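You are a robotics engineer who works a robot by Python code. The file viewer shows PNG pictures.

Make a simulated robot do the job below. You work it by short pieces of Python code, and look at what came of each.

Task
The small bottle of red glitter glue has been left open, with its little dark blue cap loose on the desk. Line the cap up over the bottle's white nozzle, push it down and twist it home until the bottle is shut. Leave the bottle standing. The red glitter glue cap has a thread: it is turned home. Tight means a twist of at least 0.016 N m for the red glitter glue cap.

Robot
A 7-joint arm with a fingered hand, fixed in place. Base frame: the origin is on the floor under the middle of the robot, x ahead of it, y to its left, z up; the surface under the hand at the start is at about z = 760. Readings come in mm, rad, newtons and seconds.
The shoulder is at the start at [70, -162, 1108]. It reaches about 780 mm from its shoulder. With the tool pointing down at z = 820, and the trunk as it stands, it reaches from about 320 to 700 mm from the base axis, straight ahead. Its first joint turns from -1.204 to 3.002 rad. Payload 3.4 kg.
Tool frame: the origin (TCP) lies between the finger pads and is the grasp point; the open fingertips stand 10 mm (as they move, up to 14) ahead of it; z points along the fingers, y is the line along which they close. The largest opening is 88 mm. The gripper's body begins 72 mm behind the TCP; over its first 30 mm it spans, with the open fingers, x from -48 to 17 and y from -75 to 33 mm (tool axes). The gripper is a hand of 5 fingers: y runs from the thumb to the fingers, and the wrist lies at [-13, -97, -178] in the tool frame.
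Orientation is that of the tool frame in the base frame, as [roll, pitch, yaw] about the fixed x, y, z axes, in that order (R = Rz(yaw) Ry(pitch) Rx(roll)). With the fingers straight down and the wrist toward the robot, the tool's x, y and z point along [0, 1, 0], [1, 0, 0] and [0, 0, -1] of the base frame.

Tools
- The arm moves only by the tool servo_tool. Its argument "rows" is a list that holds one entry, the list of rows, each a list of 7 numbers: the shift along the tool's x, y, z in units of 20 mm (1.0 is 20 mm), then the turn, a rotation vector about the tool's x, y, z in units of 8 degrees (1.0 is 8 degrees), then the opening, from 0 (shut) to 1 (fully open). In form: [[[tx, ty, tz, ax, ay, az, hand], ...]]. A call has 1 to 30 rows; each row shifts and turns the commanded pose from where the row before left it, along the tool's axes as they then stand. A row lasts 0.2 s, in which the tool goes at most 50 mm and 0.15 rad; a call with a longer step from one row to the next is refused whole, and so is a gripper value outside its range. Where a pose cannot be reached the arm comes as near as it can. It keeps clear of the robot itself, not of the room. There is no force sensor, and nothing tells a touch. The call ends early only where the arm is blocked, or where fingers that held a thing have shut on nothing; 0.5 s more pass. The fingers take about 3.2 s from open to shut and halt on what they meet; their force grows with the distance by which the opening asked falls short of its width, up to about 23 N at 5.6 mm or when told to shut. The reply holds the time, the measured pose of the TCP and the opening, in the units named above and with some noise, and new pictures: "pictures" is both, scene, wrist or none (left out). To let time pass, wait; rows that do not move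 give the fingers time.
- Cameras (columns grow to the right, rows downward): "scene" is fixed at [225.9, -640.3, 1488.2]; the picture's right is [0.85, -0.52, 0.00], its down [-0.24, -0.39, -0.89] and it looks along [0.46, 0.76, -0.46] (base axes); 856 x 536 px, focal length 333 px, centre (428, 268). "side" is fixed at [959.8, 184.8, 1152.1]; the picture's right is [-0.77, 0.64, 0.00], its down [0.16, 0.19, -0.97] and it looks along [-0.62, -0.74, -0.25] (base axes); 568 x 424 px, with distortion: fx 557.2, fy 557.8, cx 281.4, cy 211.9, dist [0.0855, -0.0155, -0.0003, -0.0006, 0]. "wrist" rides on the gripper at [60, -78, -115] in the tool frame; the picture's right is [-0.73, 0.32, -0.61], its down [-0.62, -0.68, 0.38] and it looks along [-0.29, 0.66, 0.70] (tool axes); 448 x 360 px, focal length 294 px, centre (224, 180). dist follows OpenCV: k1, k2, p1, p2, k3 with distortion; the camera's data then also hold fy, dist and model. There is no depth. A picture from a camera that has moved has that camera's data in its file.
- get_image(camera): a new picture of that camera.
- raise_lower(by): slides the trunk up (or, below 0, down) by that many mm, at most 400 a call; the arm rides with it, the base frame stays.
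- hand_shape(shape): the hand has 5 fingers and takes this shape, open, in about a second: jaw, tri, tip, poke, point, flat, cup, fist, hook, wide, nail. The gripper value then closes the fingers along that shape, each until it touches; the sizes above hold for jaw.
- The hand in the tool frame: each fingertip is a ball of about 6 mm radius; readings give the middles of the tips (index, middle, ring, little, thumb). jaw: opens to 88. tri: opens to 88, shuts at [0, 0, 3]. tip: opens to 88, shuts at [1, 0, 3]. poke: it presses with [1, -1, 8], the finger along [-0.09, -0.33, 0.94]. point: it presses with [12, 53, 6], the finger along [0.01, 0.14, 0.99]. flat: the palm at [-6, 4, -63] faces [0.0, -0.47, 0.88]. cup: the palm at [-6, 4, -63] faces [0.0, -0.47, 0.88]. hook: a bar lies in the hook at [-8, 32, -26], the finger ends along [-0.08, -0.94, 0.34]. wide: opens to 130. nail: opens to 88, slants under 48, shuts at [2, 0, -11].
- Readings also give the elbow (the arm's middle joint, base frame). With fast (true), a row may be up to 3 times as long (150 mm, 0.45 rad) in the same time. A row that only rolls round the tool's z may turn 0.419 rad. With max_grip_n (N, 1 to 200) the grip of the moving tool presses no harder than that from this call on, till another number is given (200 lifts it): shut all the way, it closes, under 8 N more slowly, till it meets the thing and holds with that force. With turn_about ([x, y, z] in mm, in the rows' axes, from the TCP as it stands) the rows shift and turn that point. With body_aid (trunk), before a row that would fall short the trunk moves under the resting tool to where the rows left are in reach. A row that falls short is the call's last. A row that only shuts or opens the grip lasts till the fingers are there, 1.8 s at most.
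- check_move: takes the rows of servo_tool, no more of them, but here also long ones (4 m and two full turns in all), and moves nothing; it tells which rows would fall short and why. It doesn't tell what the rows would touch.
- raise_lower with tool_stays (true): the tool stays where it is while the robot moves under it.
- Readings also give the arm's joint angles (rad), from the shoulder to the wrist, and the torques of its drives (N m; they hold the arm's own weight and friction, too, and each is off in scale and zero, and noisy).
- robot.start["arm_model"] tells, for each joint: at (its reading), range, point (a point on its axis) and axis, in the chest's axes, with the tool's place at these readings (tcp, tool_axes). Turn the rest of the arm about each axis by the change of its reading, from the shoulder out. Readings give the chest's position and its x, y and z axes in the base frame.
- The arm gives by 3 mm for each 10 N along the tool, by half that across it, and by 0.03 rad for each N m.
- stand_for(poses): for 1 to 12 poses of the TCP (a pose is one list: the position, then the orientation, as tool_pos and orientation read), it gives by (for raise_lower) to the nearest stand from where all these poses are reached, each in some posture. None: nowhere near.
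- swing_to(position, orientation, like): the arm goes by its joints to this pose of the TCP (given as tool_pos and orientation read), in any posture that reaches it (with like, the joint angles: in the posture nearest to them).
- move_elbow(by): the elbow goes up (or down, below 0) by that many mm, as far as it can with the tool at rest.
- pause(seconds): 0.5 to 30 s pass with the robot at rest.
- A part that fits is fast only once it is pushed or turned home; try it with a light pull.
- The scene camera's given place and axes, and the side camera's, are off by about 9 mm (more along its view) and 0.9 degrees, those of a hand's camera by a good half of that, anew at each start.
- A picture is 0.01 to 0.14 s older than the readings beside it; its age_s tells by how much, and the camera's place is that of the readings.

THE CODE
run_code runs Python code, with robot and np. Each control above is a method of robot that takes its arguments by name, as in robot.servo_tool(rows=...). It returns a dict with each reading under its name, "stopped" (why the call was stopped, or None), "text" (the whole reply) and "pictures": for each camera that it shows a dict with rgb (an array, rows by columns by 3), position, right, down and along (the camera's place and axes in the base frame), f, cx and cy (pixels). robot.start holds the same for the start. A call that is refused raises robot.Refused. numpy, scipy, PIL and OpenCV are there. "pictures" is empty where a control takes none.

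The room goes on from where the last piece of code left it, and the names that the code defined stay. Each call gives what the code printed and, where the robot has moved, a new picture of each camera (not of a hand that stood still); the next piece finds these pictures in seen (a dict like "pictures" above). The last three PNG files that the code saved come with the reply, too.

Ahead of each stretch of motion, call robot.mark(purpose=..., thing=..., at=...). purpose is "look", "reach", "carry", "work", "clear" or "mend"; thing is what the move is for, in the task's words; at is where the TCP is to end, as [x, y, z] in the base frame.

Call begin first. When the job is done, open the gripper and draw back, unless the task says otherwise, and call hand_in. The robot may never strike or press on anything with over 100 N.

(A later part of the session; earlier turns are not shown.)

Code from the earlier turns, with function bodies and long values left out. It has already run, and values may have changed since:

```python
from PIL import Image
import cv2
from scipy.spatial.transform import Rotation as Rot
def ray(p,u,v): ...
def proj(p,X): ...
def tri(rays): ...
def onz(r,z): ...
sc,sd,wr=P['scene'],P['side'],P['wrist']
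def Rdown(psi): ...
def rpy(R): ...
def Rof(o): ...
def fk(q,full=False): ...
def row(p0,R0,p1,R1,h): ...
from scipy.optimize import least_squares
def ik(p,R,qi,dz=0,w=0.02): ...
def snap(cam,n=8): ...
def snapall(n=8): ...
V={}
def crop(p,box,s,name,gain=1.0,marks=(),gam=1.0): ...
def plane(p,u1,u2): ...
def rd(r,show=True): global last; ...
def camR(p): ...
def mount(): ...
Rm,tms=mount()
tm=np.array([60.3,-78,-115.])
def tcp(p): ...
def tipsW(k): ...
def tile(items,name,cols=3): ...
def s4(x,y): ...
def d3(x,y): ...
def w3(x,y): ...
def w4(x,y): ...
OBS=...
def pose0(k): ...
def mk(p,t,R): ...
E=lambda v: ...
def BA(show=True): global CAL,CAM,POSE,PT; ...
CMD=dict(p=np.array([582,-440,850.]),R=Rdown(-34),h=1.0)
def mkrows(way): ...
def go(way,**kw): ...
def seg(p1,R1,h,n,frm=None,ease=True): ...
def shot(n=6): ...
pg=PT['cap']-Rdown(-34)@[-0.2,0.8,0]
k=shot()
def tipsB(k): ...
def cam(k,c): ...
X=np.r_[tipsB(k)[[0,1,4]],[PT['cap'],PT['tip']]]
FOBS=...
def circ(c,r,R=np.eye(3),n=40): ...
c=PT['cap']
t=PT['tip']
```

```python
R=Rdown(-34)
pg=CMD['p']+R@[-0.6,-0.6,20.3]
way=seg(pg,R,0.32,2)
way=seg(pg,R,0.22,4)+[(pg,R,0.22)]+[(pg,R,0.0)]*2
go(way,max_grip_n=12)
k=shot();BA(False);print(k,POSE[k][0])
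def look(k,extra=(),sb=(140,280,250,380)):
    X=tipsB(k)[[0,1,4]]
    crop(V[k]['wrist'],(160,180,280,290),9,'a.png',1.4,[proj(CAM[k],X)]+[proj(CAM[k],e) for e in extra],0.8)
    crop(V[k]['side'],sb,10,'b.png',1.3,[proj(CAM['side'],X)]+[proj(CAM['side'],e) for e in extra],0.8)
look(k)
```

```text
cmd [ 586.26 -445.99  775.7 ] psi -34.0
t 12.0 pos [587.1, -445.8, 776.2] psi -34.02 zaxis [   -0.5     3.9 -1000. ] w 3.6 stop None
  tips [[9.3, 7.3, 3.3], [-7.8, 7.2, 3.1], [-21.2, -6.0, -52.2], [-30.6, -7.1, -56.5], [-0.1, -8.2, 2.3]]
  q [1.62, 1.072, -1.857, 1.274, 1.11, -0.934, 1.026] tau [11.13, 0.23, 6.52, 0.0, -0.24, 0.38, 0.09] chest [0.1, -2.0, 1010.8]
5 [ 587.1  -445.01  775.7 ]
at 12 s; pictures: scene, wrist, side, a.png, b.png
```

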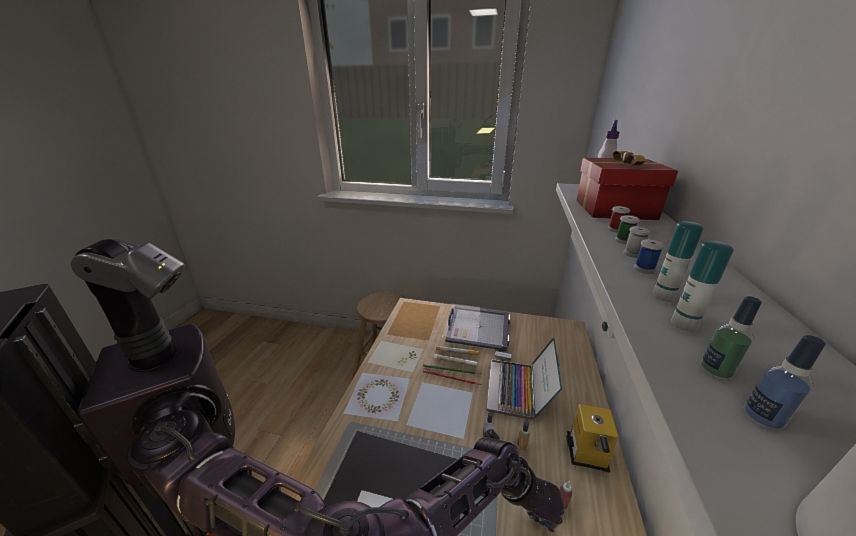

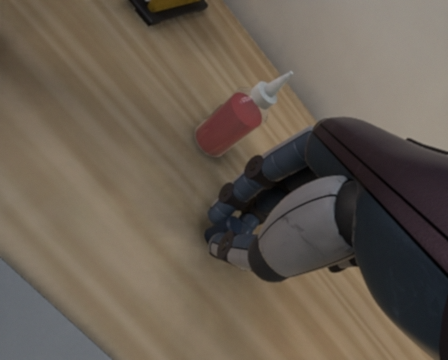

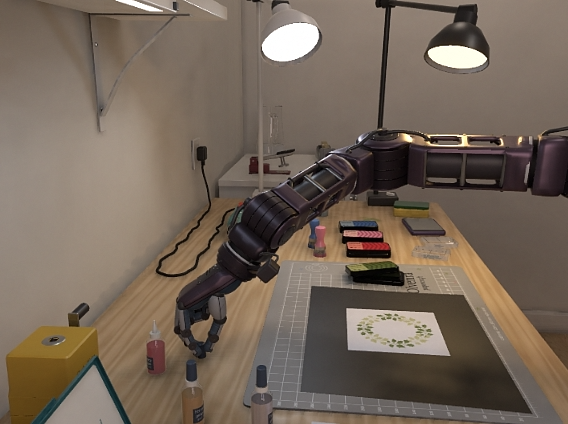

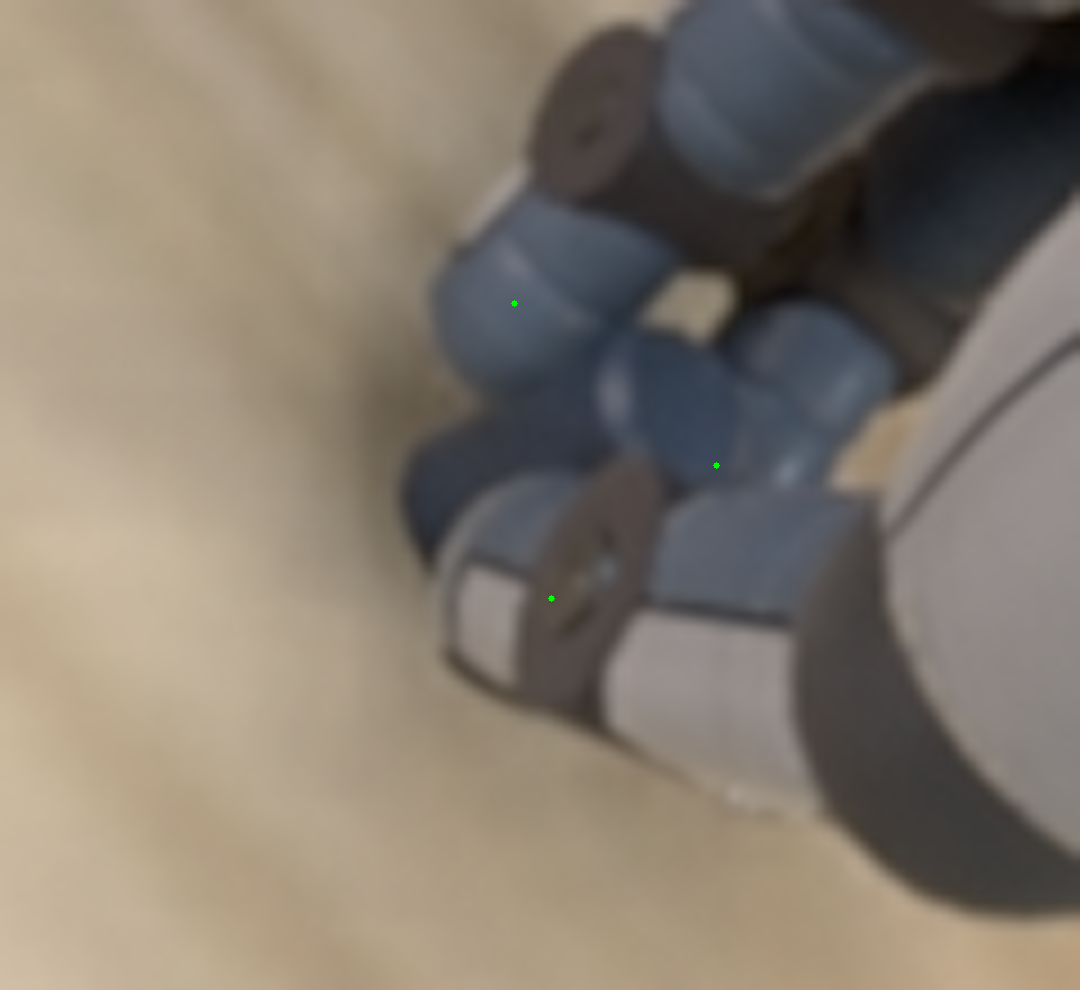

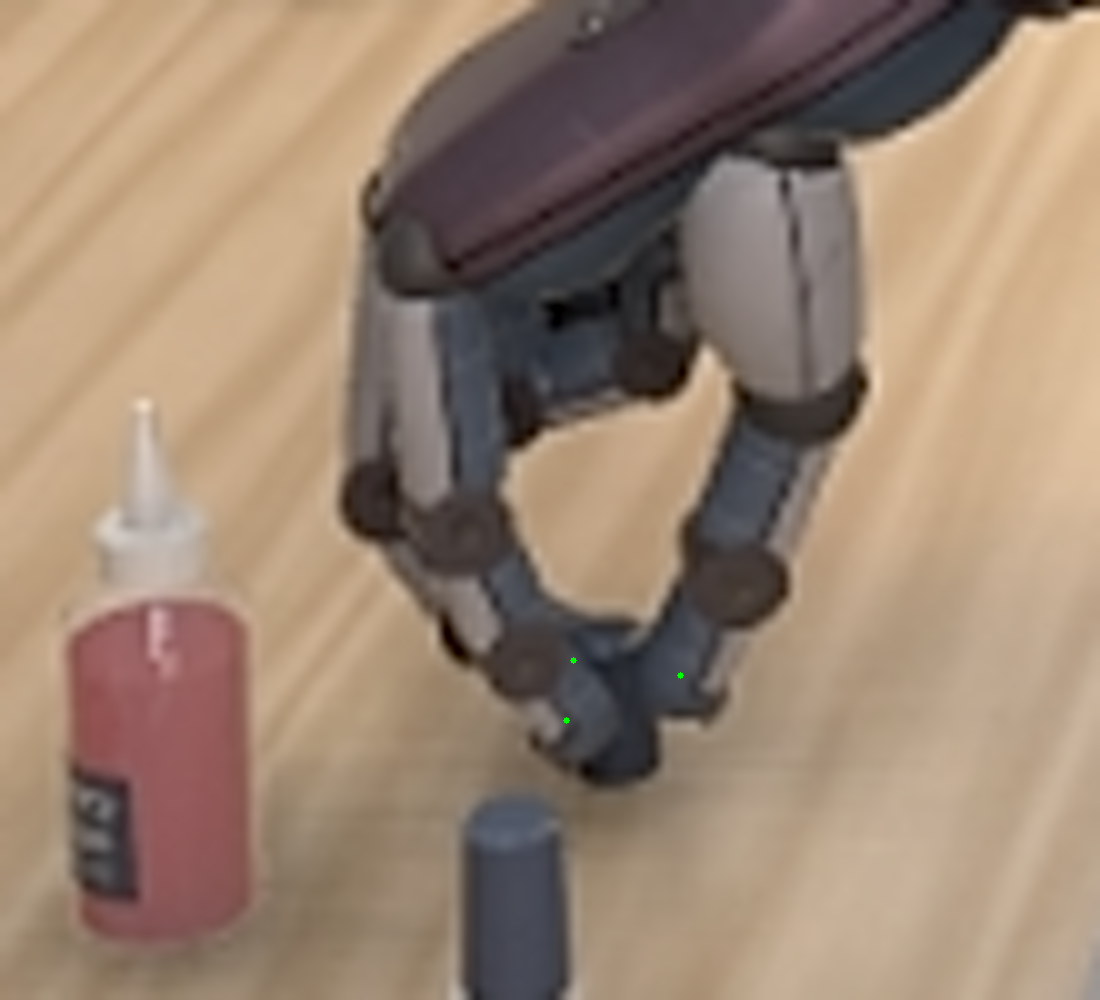

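```python
crop(V[5]['wrist'],(120,0,320,170),6,'c.png',1.3,[],0.85)
B=PT['tip'].copy();off=np.array([0.7,1.7,0])
def at(psi,z,B_=None,off_=None):
    R=Rdown(psi);p=(B if B_ is None else B_)-R@(off if off_ is None else off_);p=p.copy();p[2]=z;return p,R
chest=np.array([0.1,-2.0,1110.8])
qn=np.array(last['joint angles'])
for psi in [4,2,0,-2,-4,-6,-10,-34,-58,-60,-62,-64,-66,-68]:
    p,R=at(psi,832);q,e=ik(p,R,qn,-100)
    way=[(CMD['p']+[0,0,80],CMD['R'],0),at(psi,853)+(0,),at(psi,830)+(0,)]
    print(psi,q,round(e,1),robot.check_move(rows=[mkrows(way)])['text'].split('\n')[0][:150])
```

```text
4 [ 1.59  0.66 -1.77  0.2   2.13 -0.99 -0.64] 3.6 would fall short: row 3 (row 3: the arm is stretched; short by 11.0 mm and 0.017 rad; no clear posture reaches the last pose from here; it does with t
2 [ 1.59  0.65 -1.76  0.2   2.1  -0.98 -0.6 ] 1.9 every row is in reach
0 [ 1.58  0.65 -1.73  0.2   2.05 -0.98 -0.55] 0.3 every row is in reach
-2 [ 1.53  0.72 -1.39  0.36  1.65 -0.99 -0.39] 0.0 every row is in reach
-4 [ 1.53  0.75 -1.43  0.43  1.63 -0.97 -0.3 ] 0.0 every row is in reach
-6 [ 1.54  0.77 -1.46  0.49  1.61 -0.96 -0.22] 0.0 every row is in reach
-10 [ 1.55  0.79 -1.52  0.56  1.57 -0.94 -0.07] 0.0 every row is in reach
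-34 [ 1.63  0.79 -1.74  0.73  1.32 -0.97  0.65] 0.0 every row is in reach
-58 [ 1.63  0.65 -1.8   0.57  1.21 -1.15  1.06] 0.0 every row is in reach
-60 [ 1.63  0.62 -1.8   0.54  1.21 -1.16  1.08] 0.0 every row is in reach
-62 [ 1.62  0.6  -1.8   0.49  1.2  -1.17  1.1 ] 0.0 every row is in reach
-64 [ 1.62  0.57 -1.8   0.44  1.2  -1.18  1.11] 0.0 every row is in reach
-66 [ 1.61  0.54 -1.79  0.38  1.21 -1.19  1.11] 0.0 every row is in reach
-68 [ 1.59  0.46 -1.77  0.22  1.22 -1.18  1.06] 0.0 every row is in reach
at 12 s; pictures: scene, wrist, side, c.png
```

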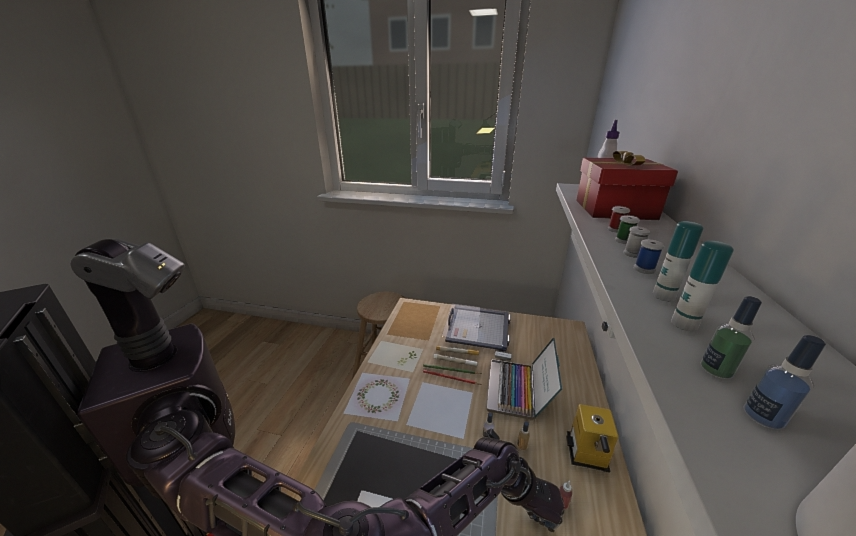

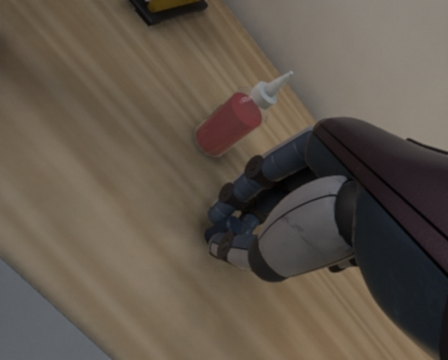

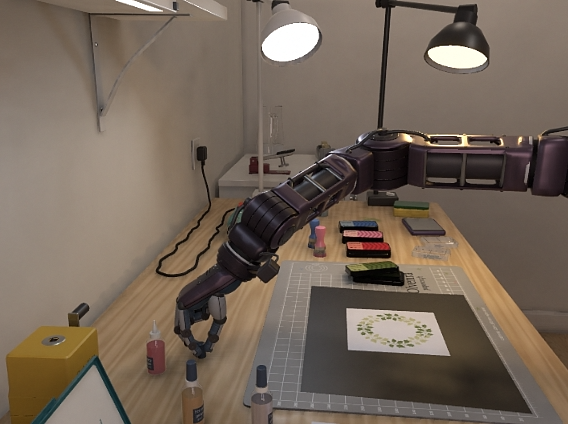

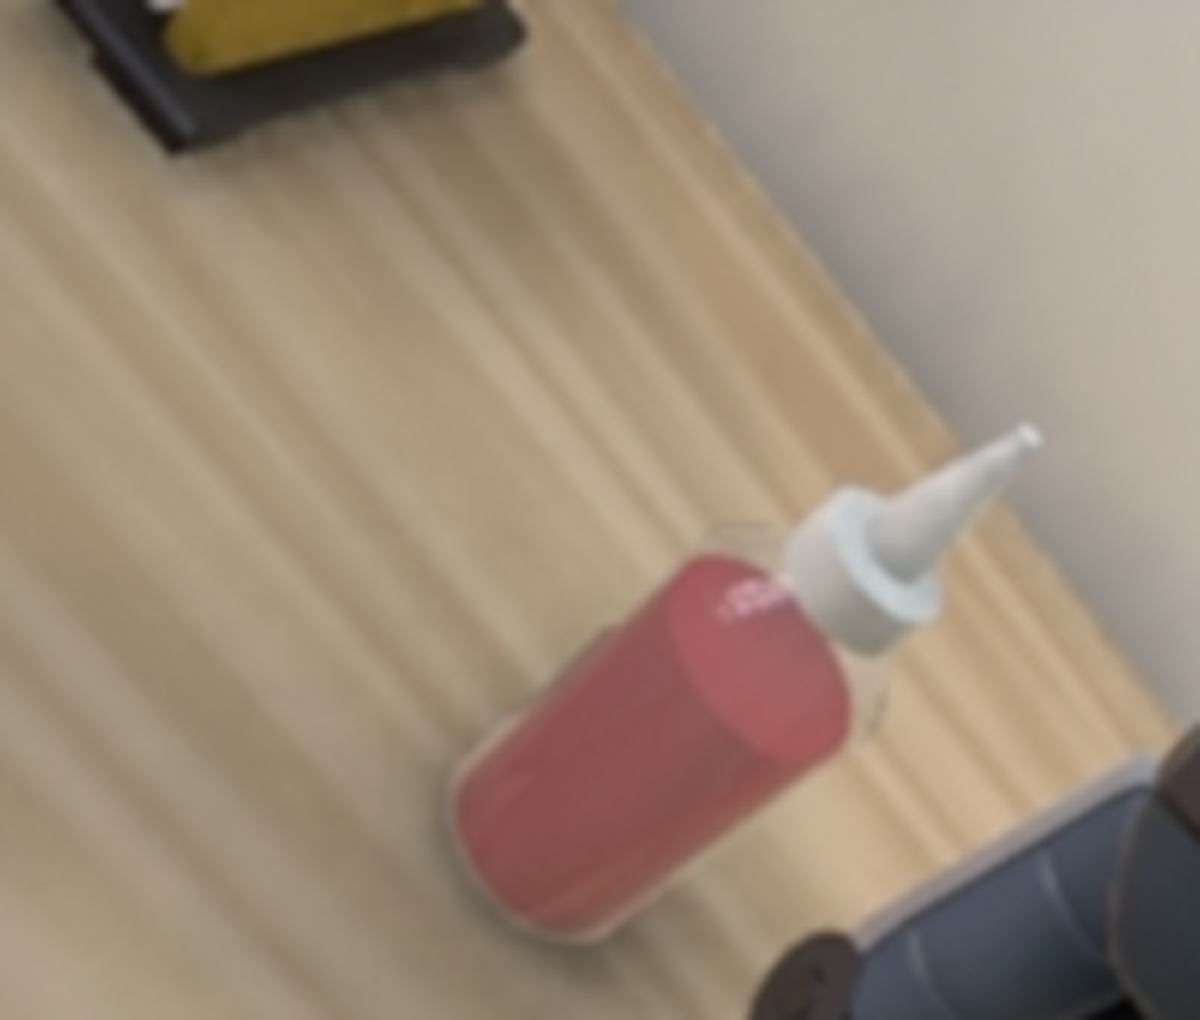

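```python
OBS['tip'][5]=(120+1028/6,436/6);OBS['b1'][5]=(120+172/6,158/6);OBS['b2'][5]=(120+528/6,39/6)
BA(False);print(PT['tip']);B=PT['tip'].copy()
p3,R3=at(-5,853.5);p3=p3-[0.4,0.5,0]
robot.mark(purpose='carry',thing='dark blue cap',at=[float(p3[0]),float(p3[1]),832.0])
p0=CMD['p'];p1=p0+[0,0,80];p2=np.array([612,-448,872.]);way=[];N=12
for i in range(1,N+1):
    s=i/N;s=0.3*s+0.7*(3*s*s-2*s**3)
    p=(1-s)**3*p0+3*s*(1-s)**2*p1+3*s*s*(1-s)*p2+s**3*p3
    way.append((p,Rdown(-34+29*(3*s*s-2*s**3)),0.0))
print(robot.check_move(rows=[mkrows(way)])['text'])
go(way)
k=shot();BA(False);print(k,POSE[k][0])
look(k,[PT['tip'][None]],(110,260,210,380))
```

```text
[ 653.74 -452.68  832.76]
every row is in reach
fingertips at the last pose, as now bent (base frame): [[659.0, -445.0, 851.0], [658.0, -462.0, 851.0], [644.0, -474.0, 906.0], [642.0, -483.0, 911.0], [644.0, -453.0, 852.0]]
cmd [ 651.59 -453.73  853.5 ] psi -5.0
t 14.9 pos [651.8, -453.4, 852.7] psi -5.03 zaxis [    0.5    -1.  -1000. ] w 2.5 stop None
  tips [[8.9, 7.5, 4.3], [-8.0, 6.2, 3.0], [-20.6, -4.0, -55.0], [-31.3, -4.8, -58.6], [-1.0, -6.2, 2.3]]
  q [1.637, 0.784, -1.627, 0.518, 1.73, -0.97, -0.215] tau [13.16, 0.27, 3.76, 0.68, 0.07, 0.61, 0.23] chest [1.7, -1.9, 1007.7]
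6 [ 651.92 -453.25  853.24]
at 15 s; pictures: scene, wrist, side, a.png, b.png
```

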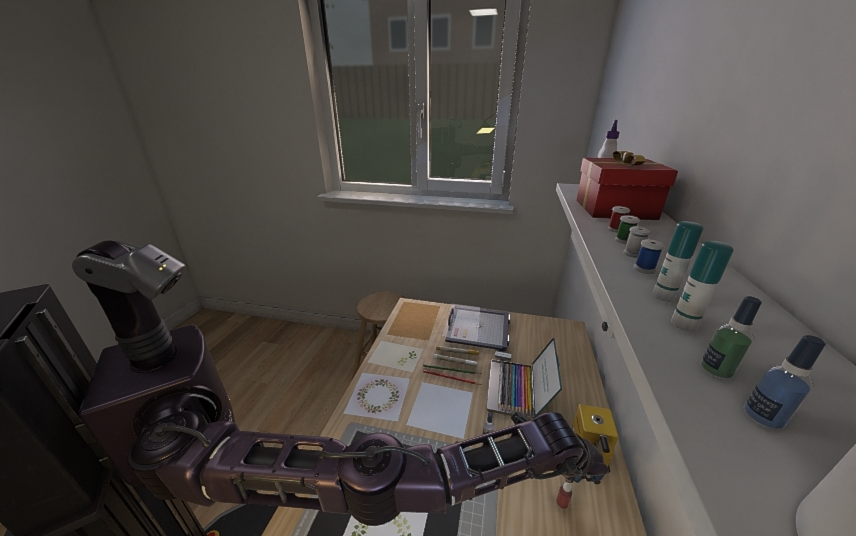

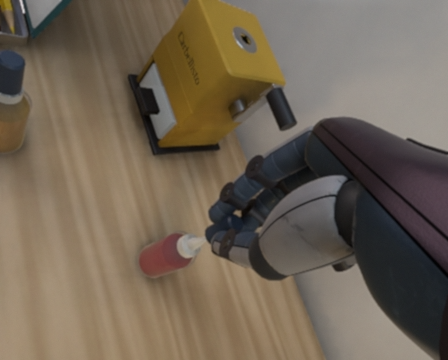

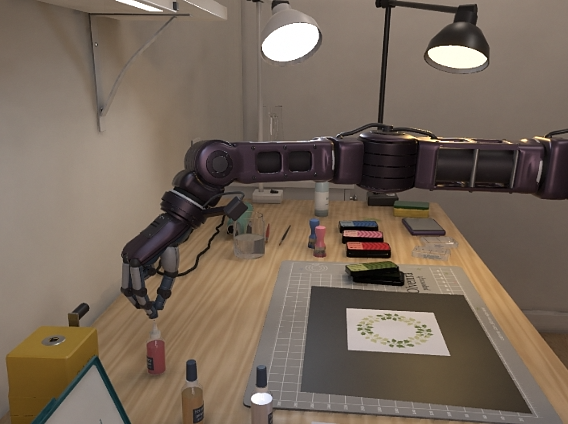

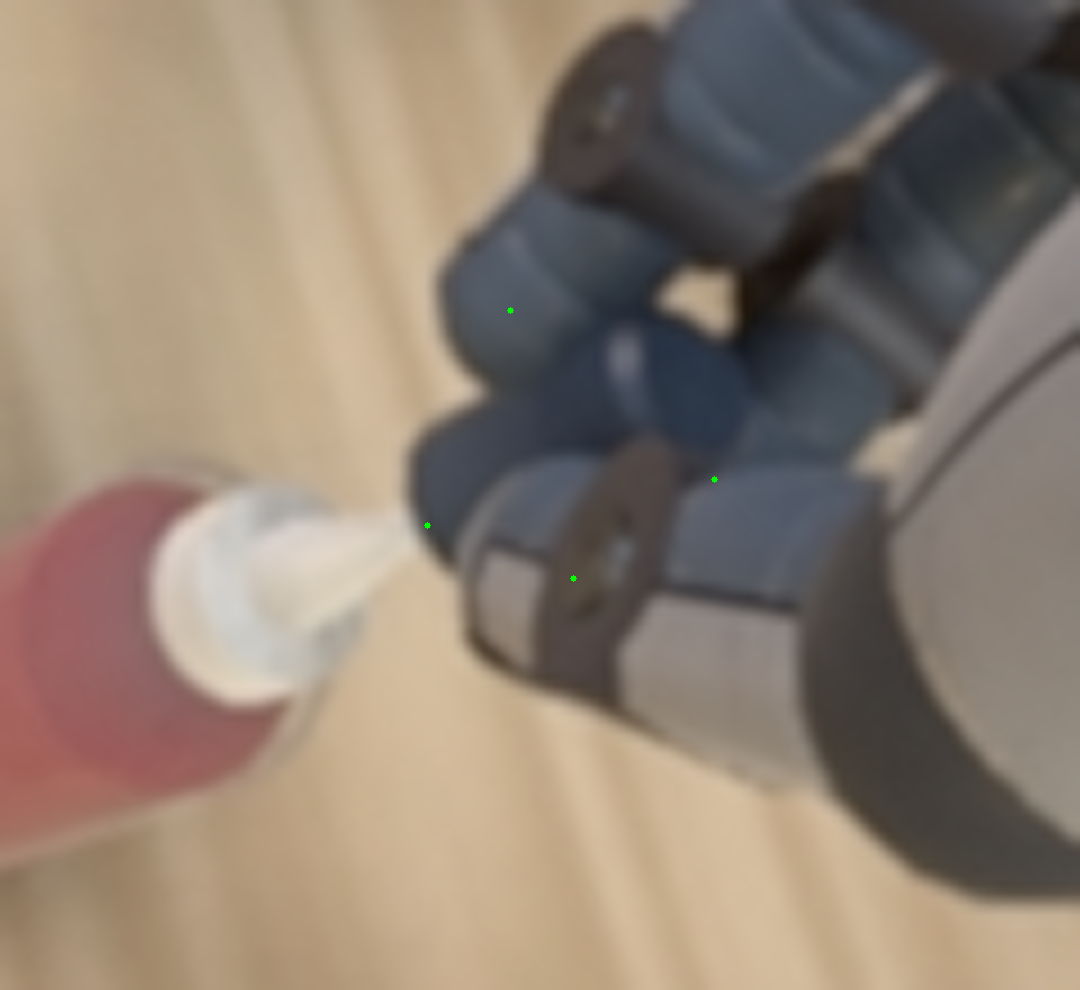

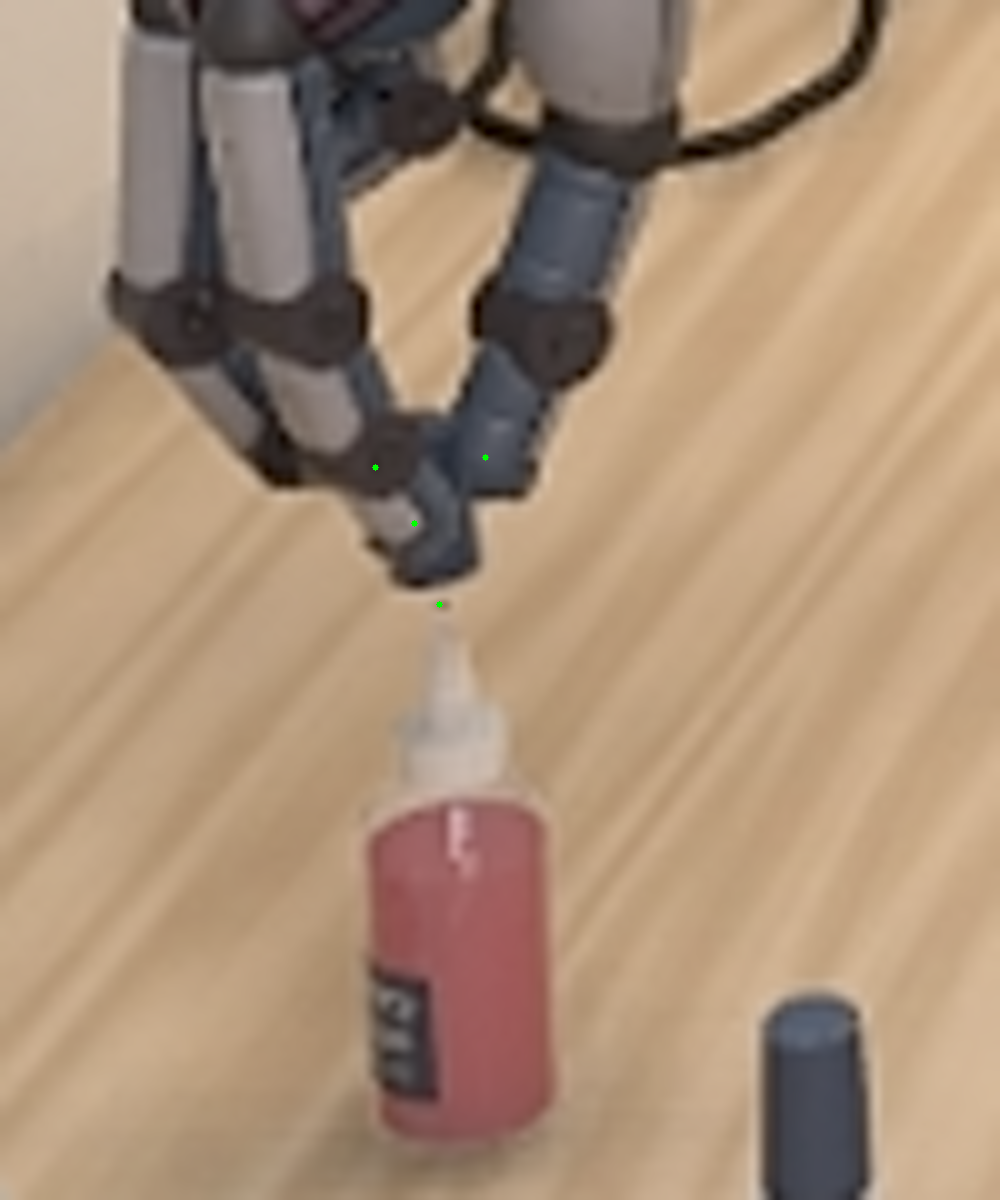

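```python
def capW(k,cb,ct):
    t,R=POSE[k];a=np.array(ct,float)-cb;a/=np.linalg.norm(a);x=np.cross([0,1,0],a);x/=np.linalg.norm(x);Rc=R@np.c_[x,np.cross(a,x),a]
    return [circ(t+R@cb,5.7,Rc),circ(t+R@ct,5.2,Rc)]
def botW(B): return [circ(B,1.2,n=10),circ(B-[0,0,16.8],7.3),circ(B-[0,0,24],7.3)]
k=6
print('tip in tool',POSE[k][1].T@(PT['tip']-POSE[k][0]))
ex=capW(k,[0.7,3.0,15.3],[0.7,3.0,-4])+botW(PT['tip'])
def look2(k,ex,wb=(170,205,250,265),sb=(135,292,175,345)):
    crop(V[k]['wrist'],wb,14,'a.png',1.4,[proj(CAM[k],e) for e in ex],0.8)
    crop(V[k]['side'],sb,20,'b.png',1.3,[proj(CAM['side'],e) for e in ex],0.8)
look2(k,ex)
crop(V[6]['wrist'],(110,10,310,170),6,'c.png',1.3,[proj(CAM[6],[PT[n] for n in ('hole','b1','b2','b3','crank')])],0.85)
```

```text
tip in tool [ 0.72  1.73 20.48]
at 15 s; pictures: a.png, b.png, c.png
```

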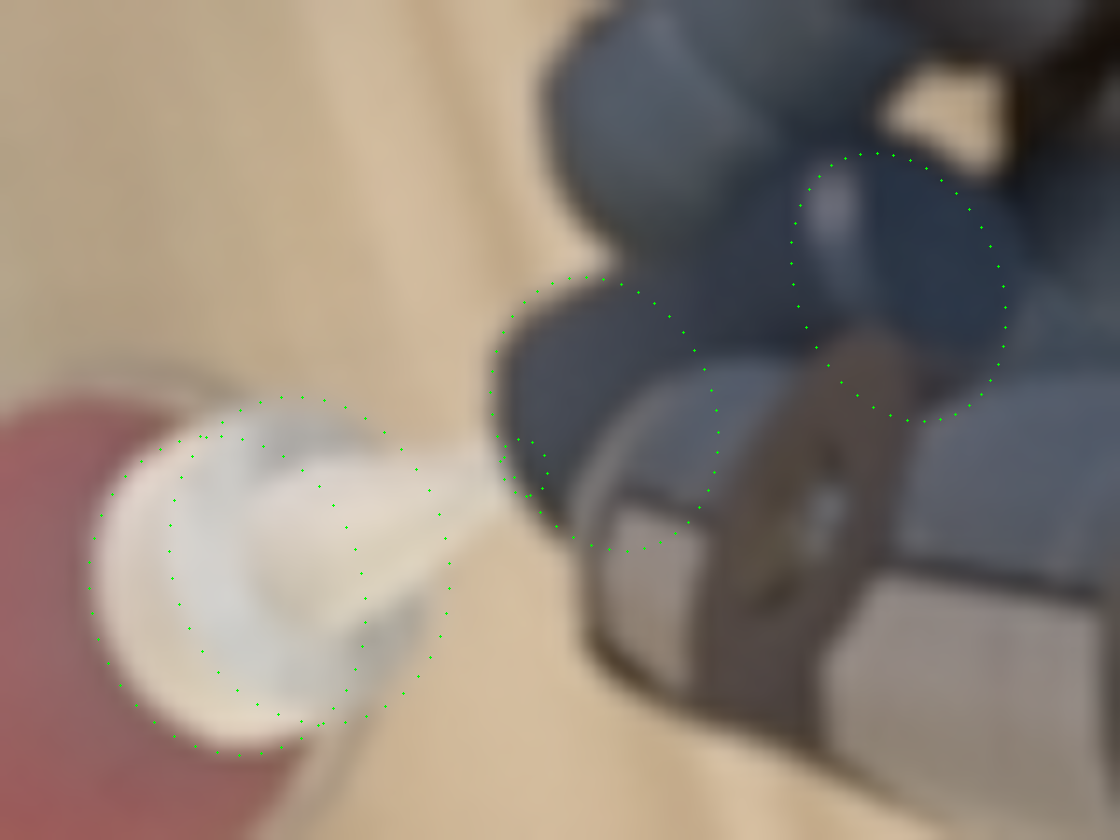

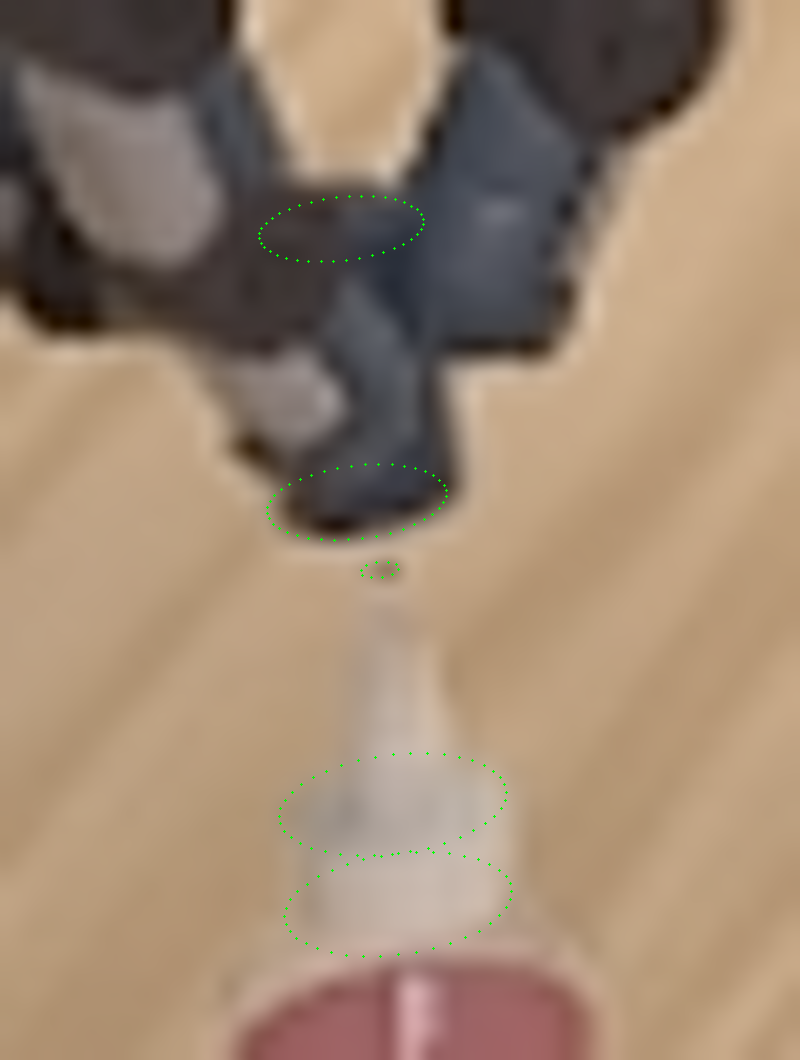

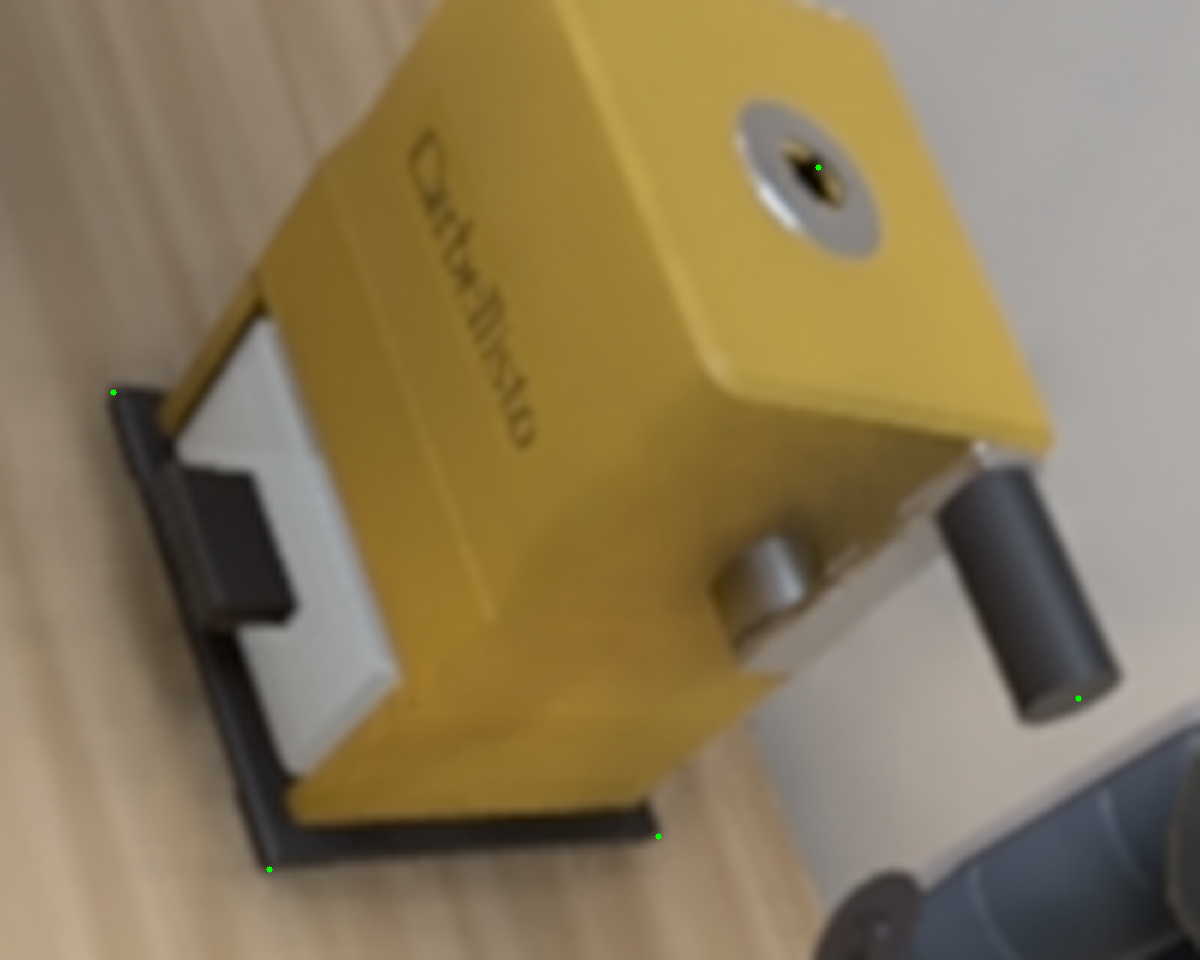

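```python
def w6(x,y): return (110+x/6,10+y/6)
OBS['hole'][6]=w6(811,177);OBS['b3'][6]=w6(108,387);OBS['b1'][6]=w6(263,872);OBS['b2'][6]=w6(663,840);OBS['crank'][6]=w6(1073,699);OBS['tip'][6]=(207.2,238.4)
BA(False);B=PT['tip'].copy();print(B,POSE[6][0],'tip in tool',POSE[6][1].T@(B-POSE[6][0]))
def at(psi,zb,off,tilt=3.0,bias=(0,0,0)):
    # pose that puts tool point off on the bottle axis at height zb
    R=Rdown(psi)@E([-np.radians(tilt),0,0]);return np.array([B[0],B[1],zb])-R@off-np.array(bias),R
cb=np.array([0.7,2.7,15.2]);qn=np.array(last['joint angles'])
for psi in [10,8,6,4,2,0,-34,-64,-68,-70,-72,-74]:
    q,e=ik(*at(psi,816,cb),qn,-100);print(psi,q,round(e,1))
bias=POSE[6][0]-CMD['p'];print('bias',bias)
pa,Ra=at(1,835.5,cb,bias=bias);pb,Rb=at(2,820,cb,bias=bias)
way=seg(pa,Ra,0,3)+seg(pb,Rb,0,5,frm=(pa,Ra))
print(robot.check_move(rows=[mkrows(way)])['text'])
```

```text
[ 653.78 -452.7   832.68] [ 651.98 -453.3   853.53] tip in tool [ 0.75  1.71 20.85]
10 [ 1.56  0.68 -1.67  0.2   2.15 -1.   -0.81] 3.6
8 [ 1.56  0.68 -1.67  0.2   2.14 -0.99 -0.76] 1.5
6 [ 1.54  0.73 -1.47  0.31  1.89 -0.98 -0.65] 0.0
4 [ 1.54  0.77 -1.51  0.42  1.86 -0.94 -0.53] 0.0
2 [ 1.54  0.8  -1.54  0.5   1.83 -0.91 -0.44] 0.0
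0 [ 1.55  0.82 -1.57  0.55  1.8  -0.89 -0.35] 0.0
-34 [ 1.64  0.84 -1.77  0.86  1.24 -0.93  0.77] 0.0
-64 [ 1.65  0.63 -1.91  0.61  1.19 -1.17  1.25] 0.0
-68 [ 1.65  0.57 -1.94  0.52  1.23 -1.19  1.27] 0.0
-70 [ 1.64  0.54 -1.96  0.46  1.25 -1.2   1.27] 0.0
-72 [ 1.62  0.5  -1.97  0.37  1.28 -1.21  1.25] 0.0
-74 [ 1.6   0.42 -2.1   0.2   1.44 -1.19  1.2 ] 0.6
bias [0.39 0.43 0.03]
every row is in reach
fingertips at the last pose, as now bent (base frame): [[658.0, -445.0, 831.0], [657.0, -462.0, 832.0], [644.0, -475.0, 890.0], [644.0, -485.0, 894.0], [644.0, -455.0, 833.0]]
at 15 s; pictures: scene, wrist, side
```

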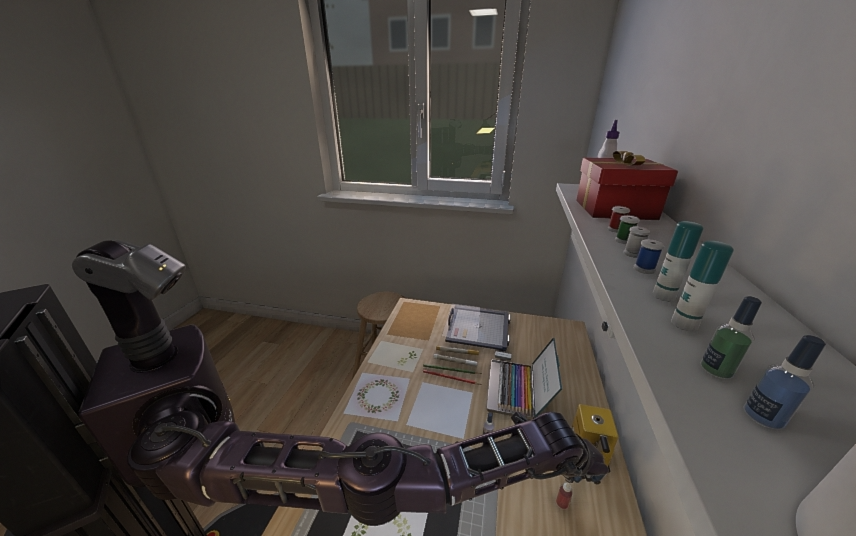

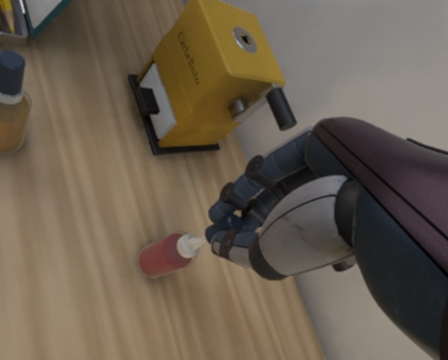

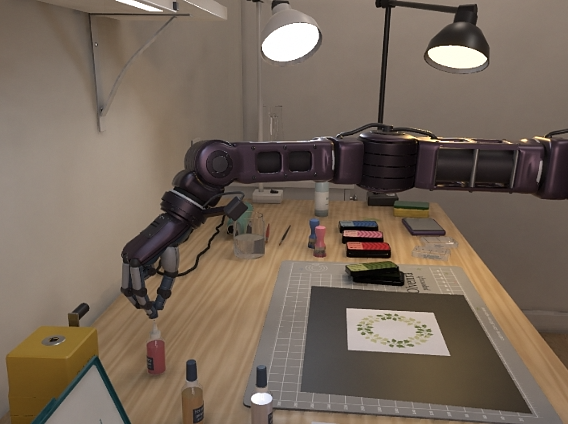

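```python
go(way)
k=shot();BA(False);print(k,POSE[k][0],'collar in tool',POSE[k][1].T@(B-[0,0,16.6]-POSE[k][0]))
ct=np.array([0.6,3.7,-4.2])
look2(k,capW(k,cb,ct)+botW(B),sb=(130,300,180,380))
```

```text
cmd [ 649.92 -453.95  835.01] psi 2.0
t 16.8 pos [650.1, -454.7, 835.1] psi 2.06 zaxis [  51.3    7.9 -998.7] w 1.9 stop None
  tips [[8.6, 9.5, 3.8], [-8.1, 5.1, 2.7], [-20.6, -4.0, -55.0], [-31.3, -4.8, -58.6], [-0.4, -4.7, 1.6]]
  q [1.564, 0.815, -1.538, 0.524, 1.806, -0.929, -0.414] tau [12.52, -0.08, 4.5, 0.96, 0.26, 0.43, 0.12] chest [1.7, -1.8, 1007.8]
7 [ 650.98 -453.56  835.38] collar in tool [ 0.63  1.85 19.42]
at 17 s; pictures: scene, wrist, side, a.png, b.png
```

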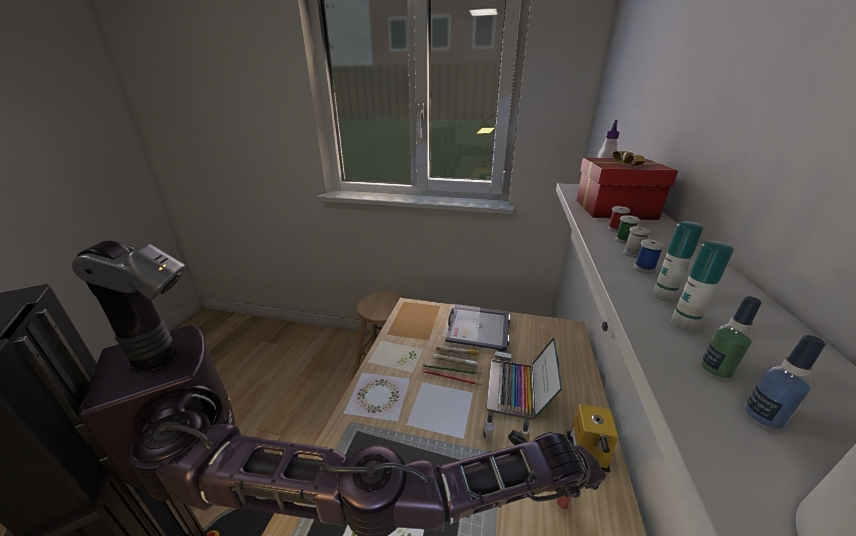

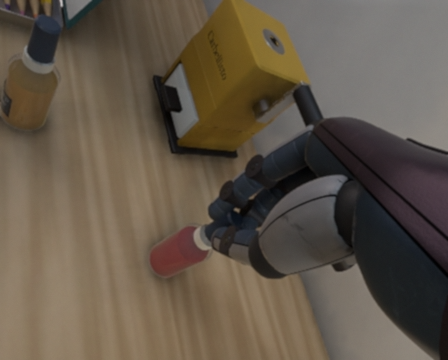

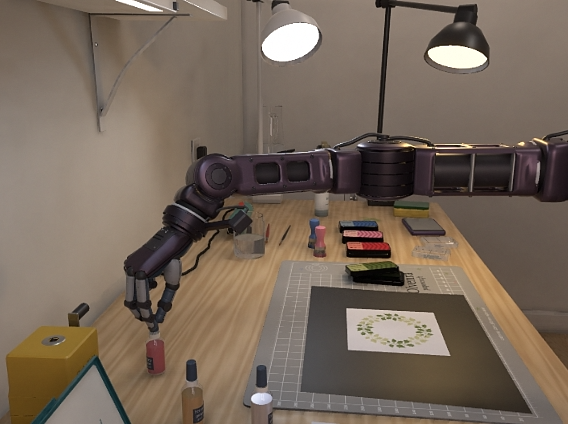

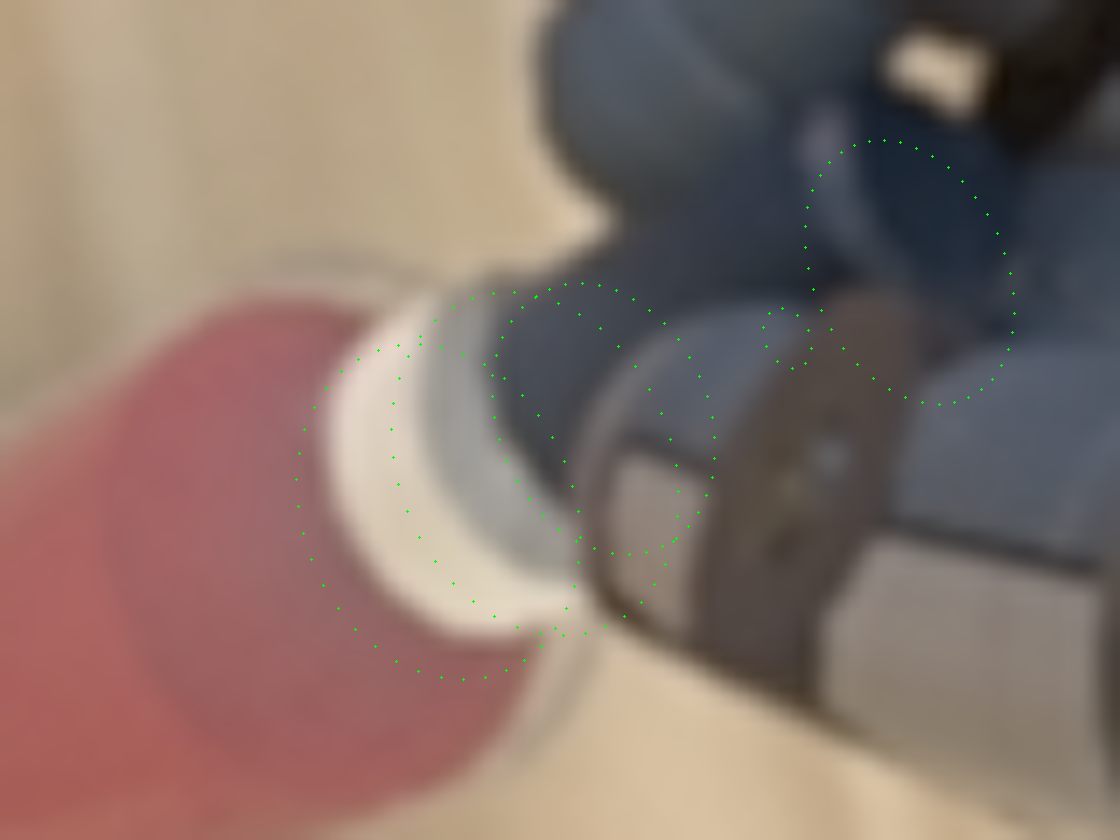

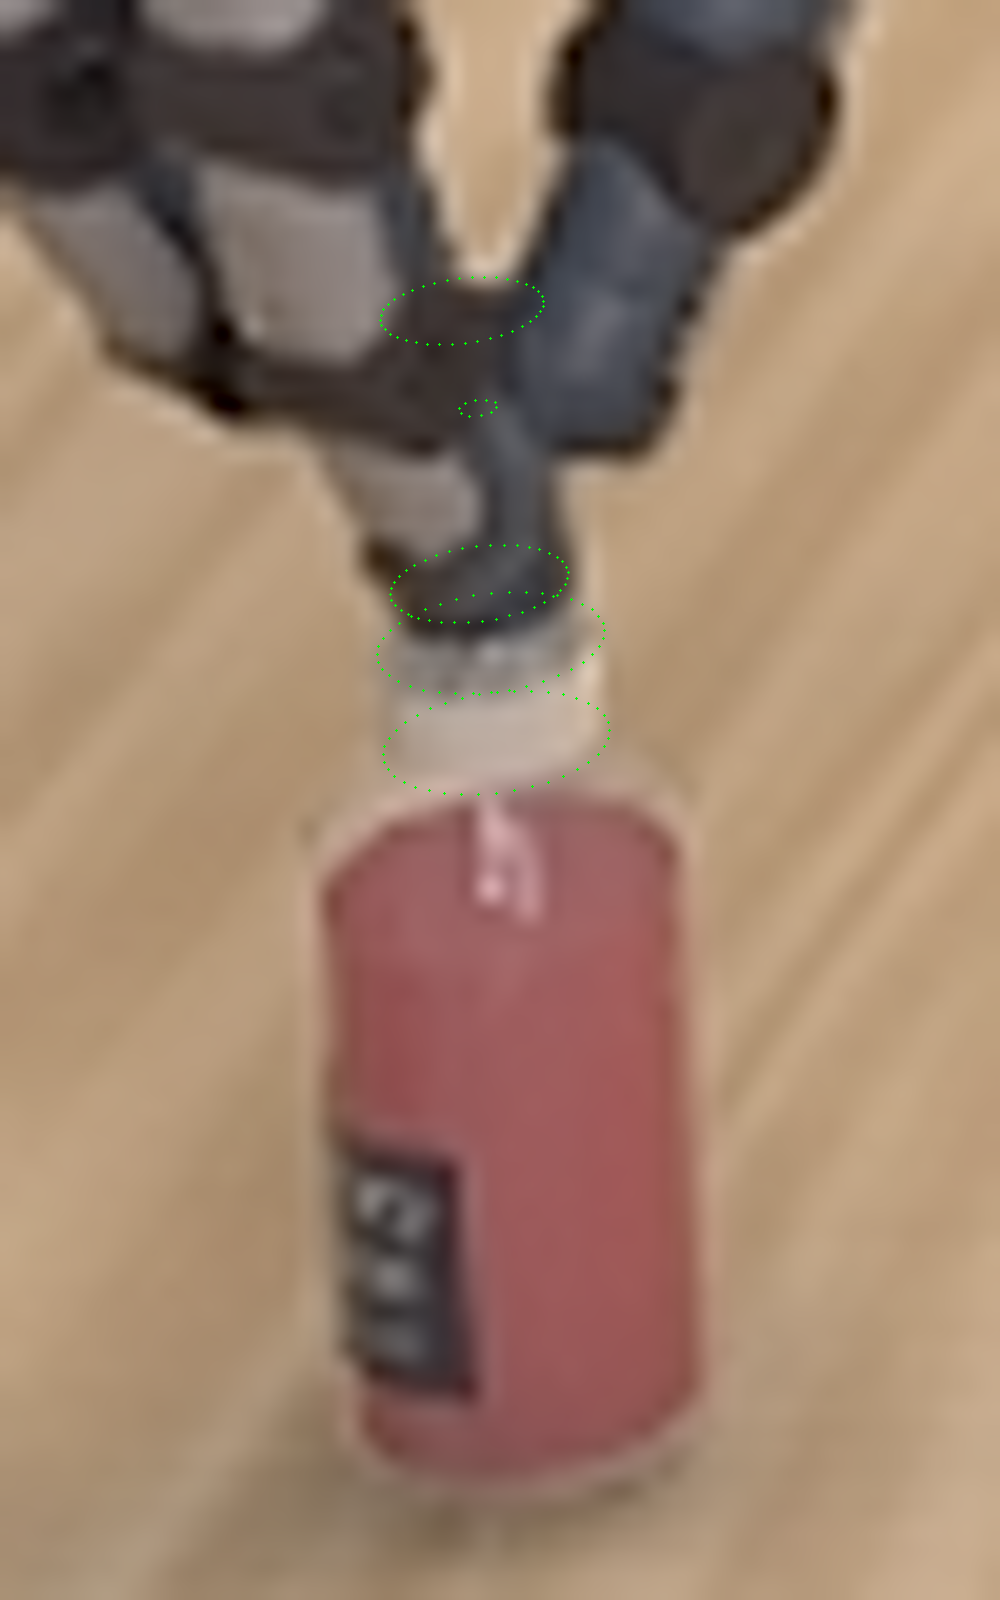

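```python
def gray(p): return p['f32'].mean(2)
def track(k0,k1,n,hw=9):
    # warp patch of view k0 into k1 by a local horizontal plane, refine by ECC
    X=PT[n];Q=X+np.array([[5,5,0],[-5,5,0],[-5,-5,0],[5,-5,0.]])
    H=cv2.getPerspectiveTransform((proj(CAM[k0],Q)+(np.array(OBS[n][k0])-proj(CAM[k0],X))-.5).astype(np.float32),(proj(CAM[k1],Q)-.5).astype(np.float32))
    w=cv2.warpPerspective(gray(V[k0]['wrist']),H,(448,360),flags=cv2.INTER_CUBIC);u=proj(CAM[k1],X);c=np.round(u).astype(int);m=6
    if c.min()<hw+m or c[0]>447-hw-m or c[1]>359-hw-m: return None,0
    T=w[c[1]-hw:c[1]+hw,c[0]-hw:c[0]+hw];I=gray(V[k1]['wrist'])[c[1]-hw-m:c[1]+hw+m,c[0]-hw-m:c[0]+hw+m]
    up=lambda a:cv2.resize(a,None,fx=8,fy=8,interpolation=cv2.INTER_CUBIC)
    M=cv2.matchTemplate(up(I),up(T),cv2.TM_CCOEFF_NORMED);_,mx,_,l=cv2.minMaxLoc(M)
    return u+np.array(l)/8-m,mx
for n in ('hole','b1','b2','b3'):
    u,s=track(6,7,n);print(n,u-proj(CAM[7],PT[n]),s)
    if s>0.95: OBS[n][7]=tuple(u)
BA(False);B=PT['tip'].copy();k=7;print(POSE[7][0],CMD['p'],B,'collar in tool',POSE[k][1].T@(B-[0,0,16.6]-POSE[k][0]))
look2(k,capW(k,[1.2,3.3,15.3],[1.6,5.8,-3.8])+botW(B),wb=(140,190,250,285),sb=(130,300,180,380))
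def sidecmp(ks,name='b.png',box=(138,310,172,380),s=12):
    ims=[]
    for k in ks:
        crop(V[k]['side'],box,s,'_t.bmp',1.3,[],0.8);ims.append(np.array(Image.open('_t.bmp')))
    Image.fromarray(np.hstack(ims)).save(name)
sidecmp([0,6,7])
def shift(k0,k1,box,m=3):
    up=lambda a:cv2.resize(a,None,fx=16,fy=16,interpolation=cv2.INTER_CUBIC)
    T=V[k0]['side']['f32'][box[1]:box[3],box[0]:box[2]];I=V[k1]['side']['f32'][box[1]-m:box[3]+m,box[0]-m:box[2]+m]
    _,mx,_,l=cv2.minMaxLoc(cv2.matchTemplate(up(I),up(T),cv2.TM_CCOEFF_NORMED));return np.array(l)/16-m,round(mx,3)
print('shoulder',shift(6,7,(143,340,168,351)),'foot',shift(6,7,(154,367,169,377)))
```

```text
hole [ 0.   -0.25] 0.9560147523880005
b1 [-0.25 -1.  ] 0.9929748177528381
b2 [0.75 0.  ] 0.9862299561500549
b3 [-0.12 -0.88] 0.9951831102371216
[ 650.89 -453.7   835.22] [ 649.92 -453.95  835.01] [ 653.76 -452.58  832.81] collar in tool [ 0.9   1.94 19.14]
shoulder (array([-0.69, -0.25]), 0.95) foot (array([-0.06, -0.56]), 0.973)
at 17 s; pictures: a.png, b.png
```

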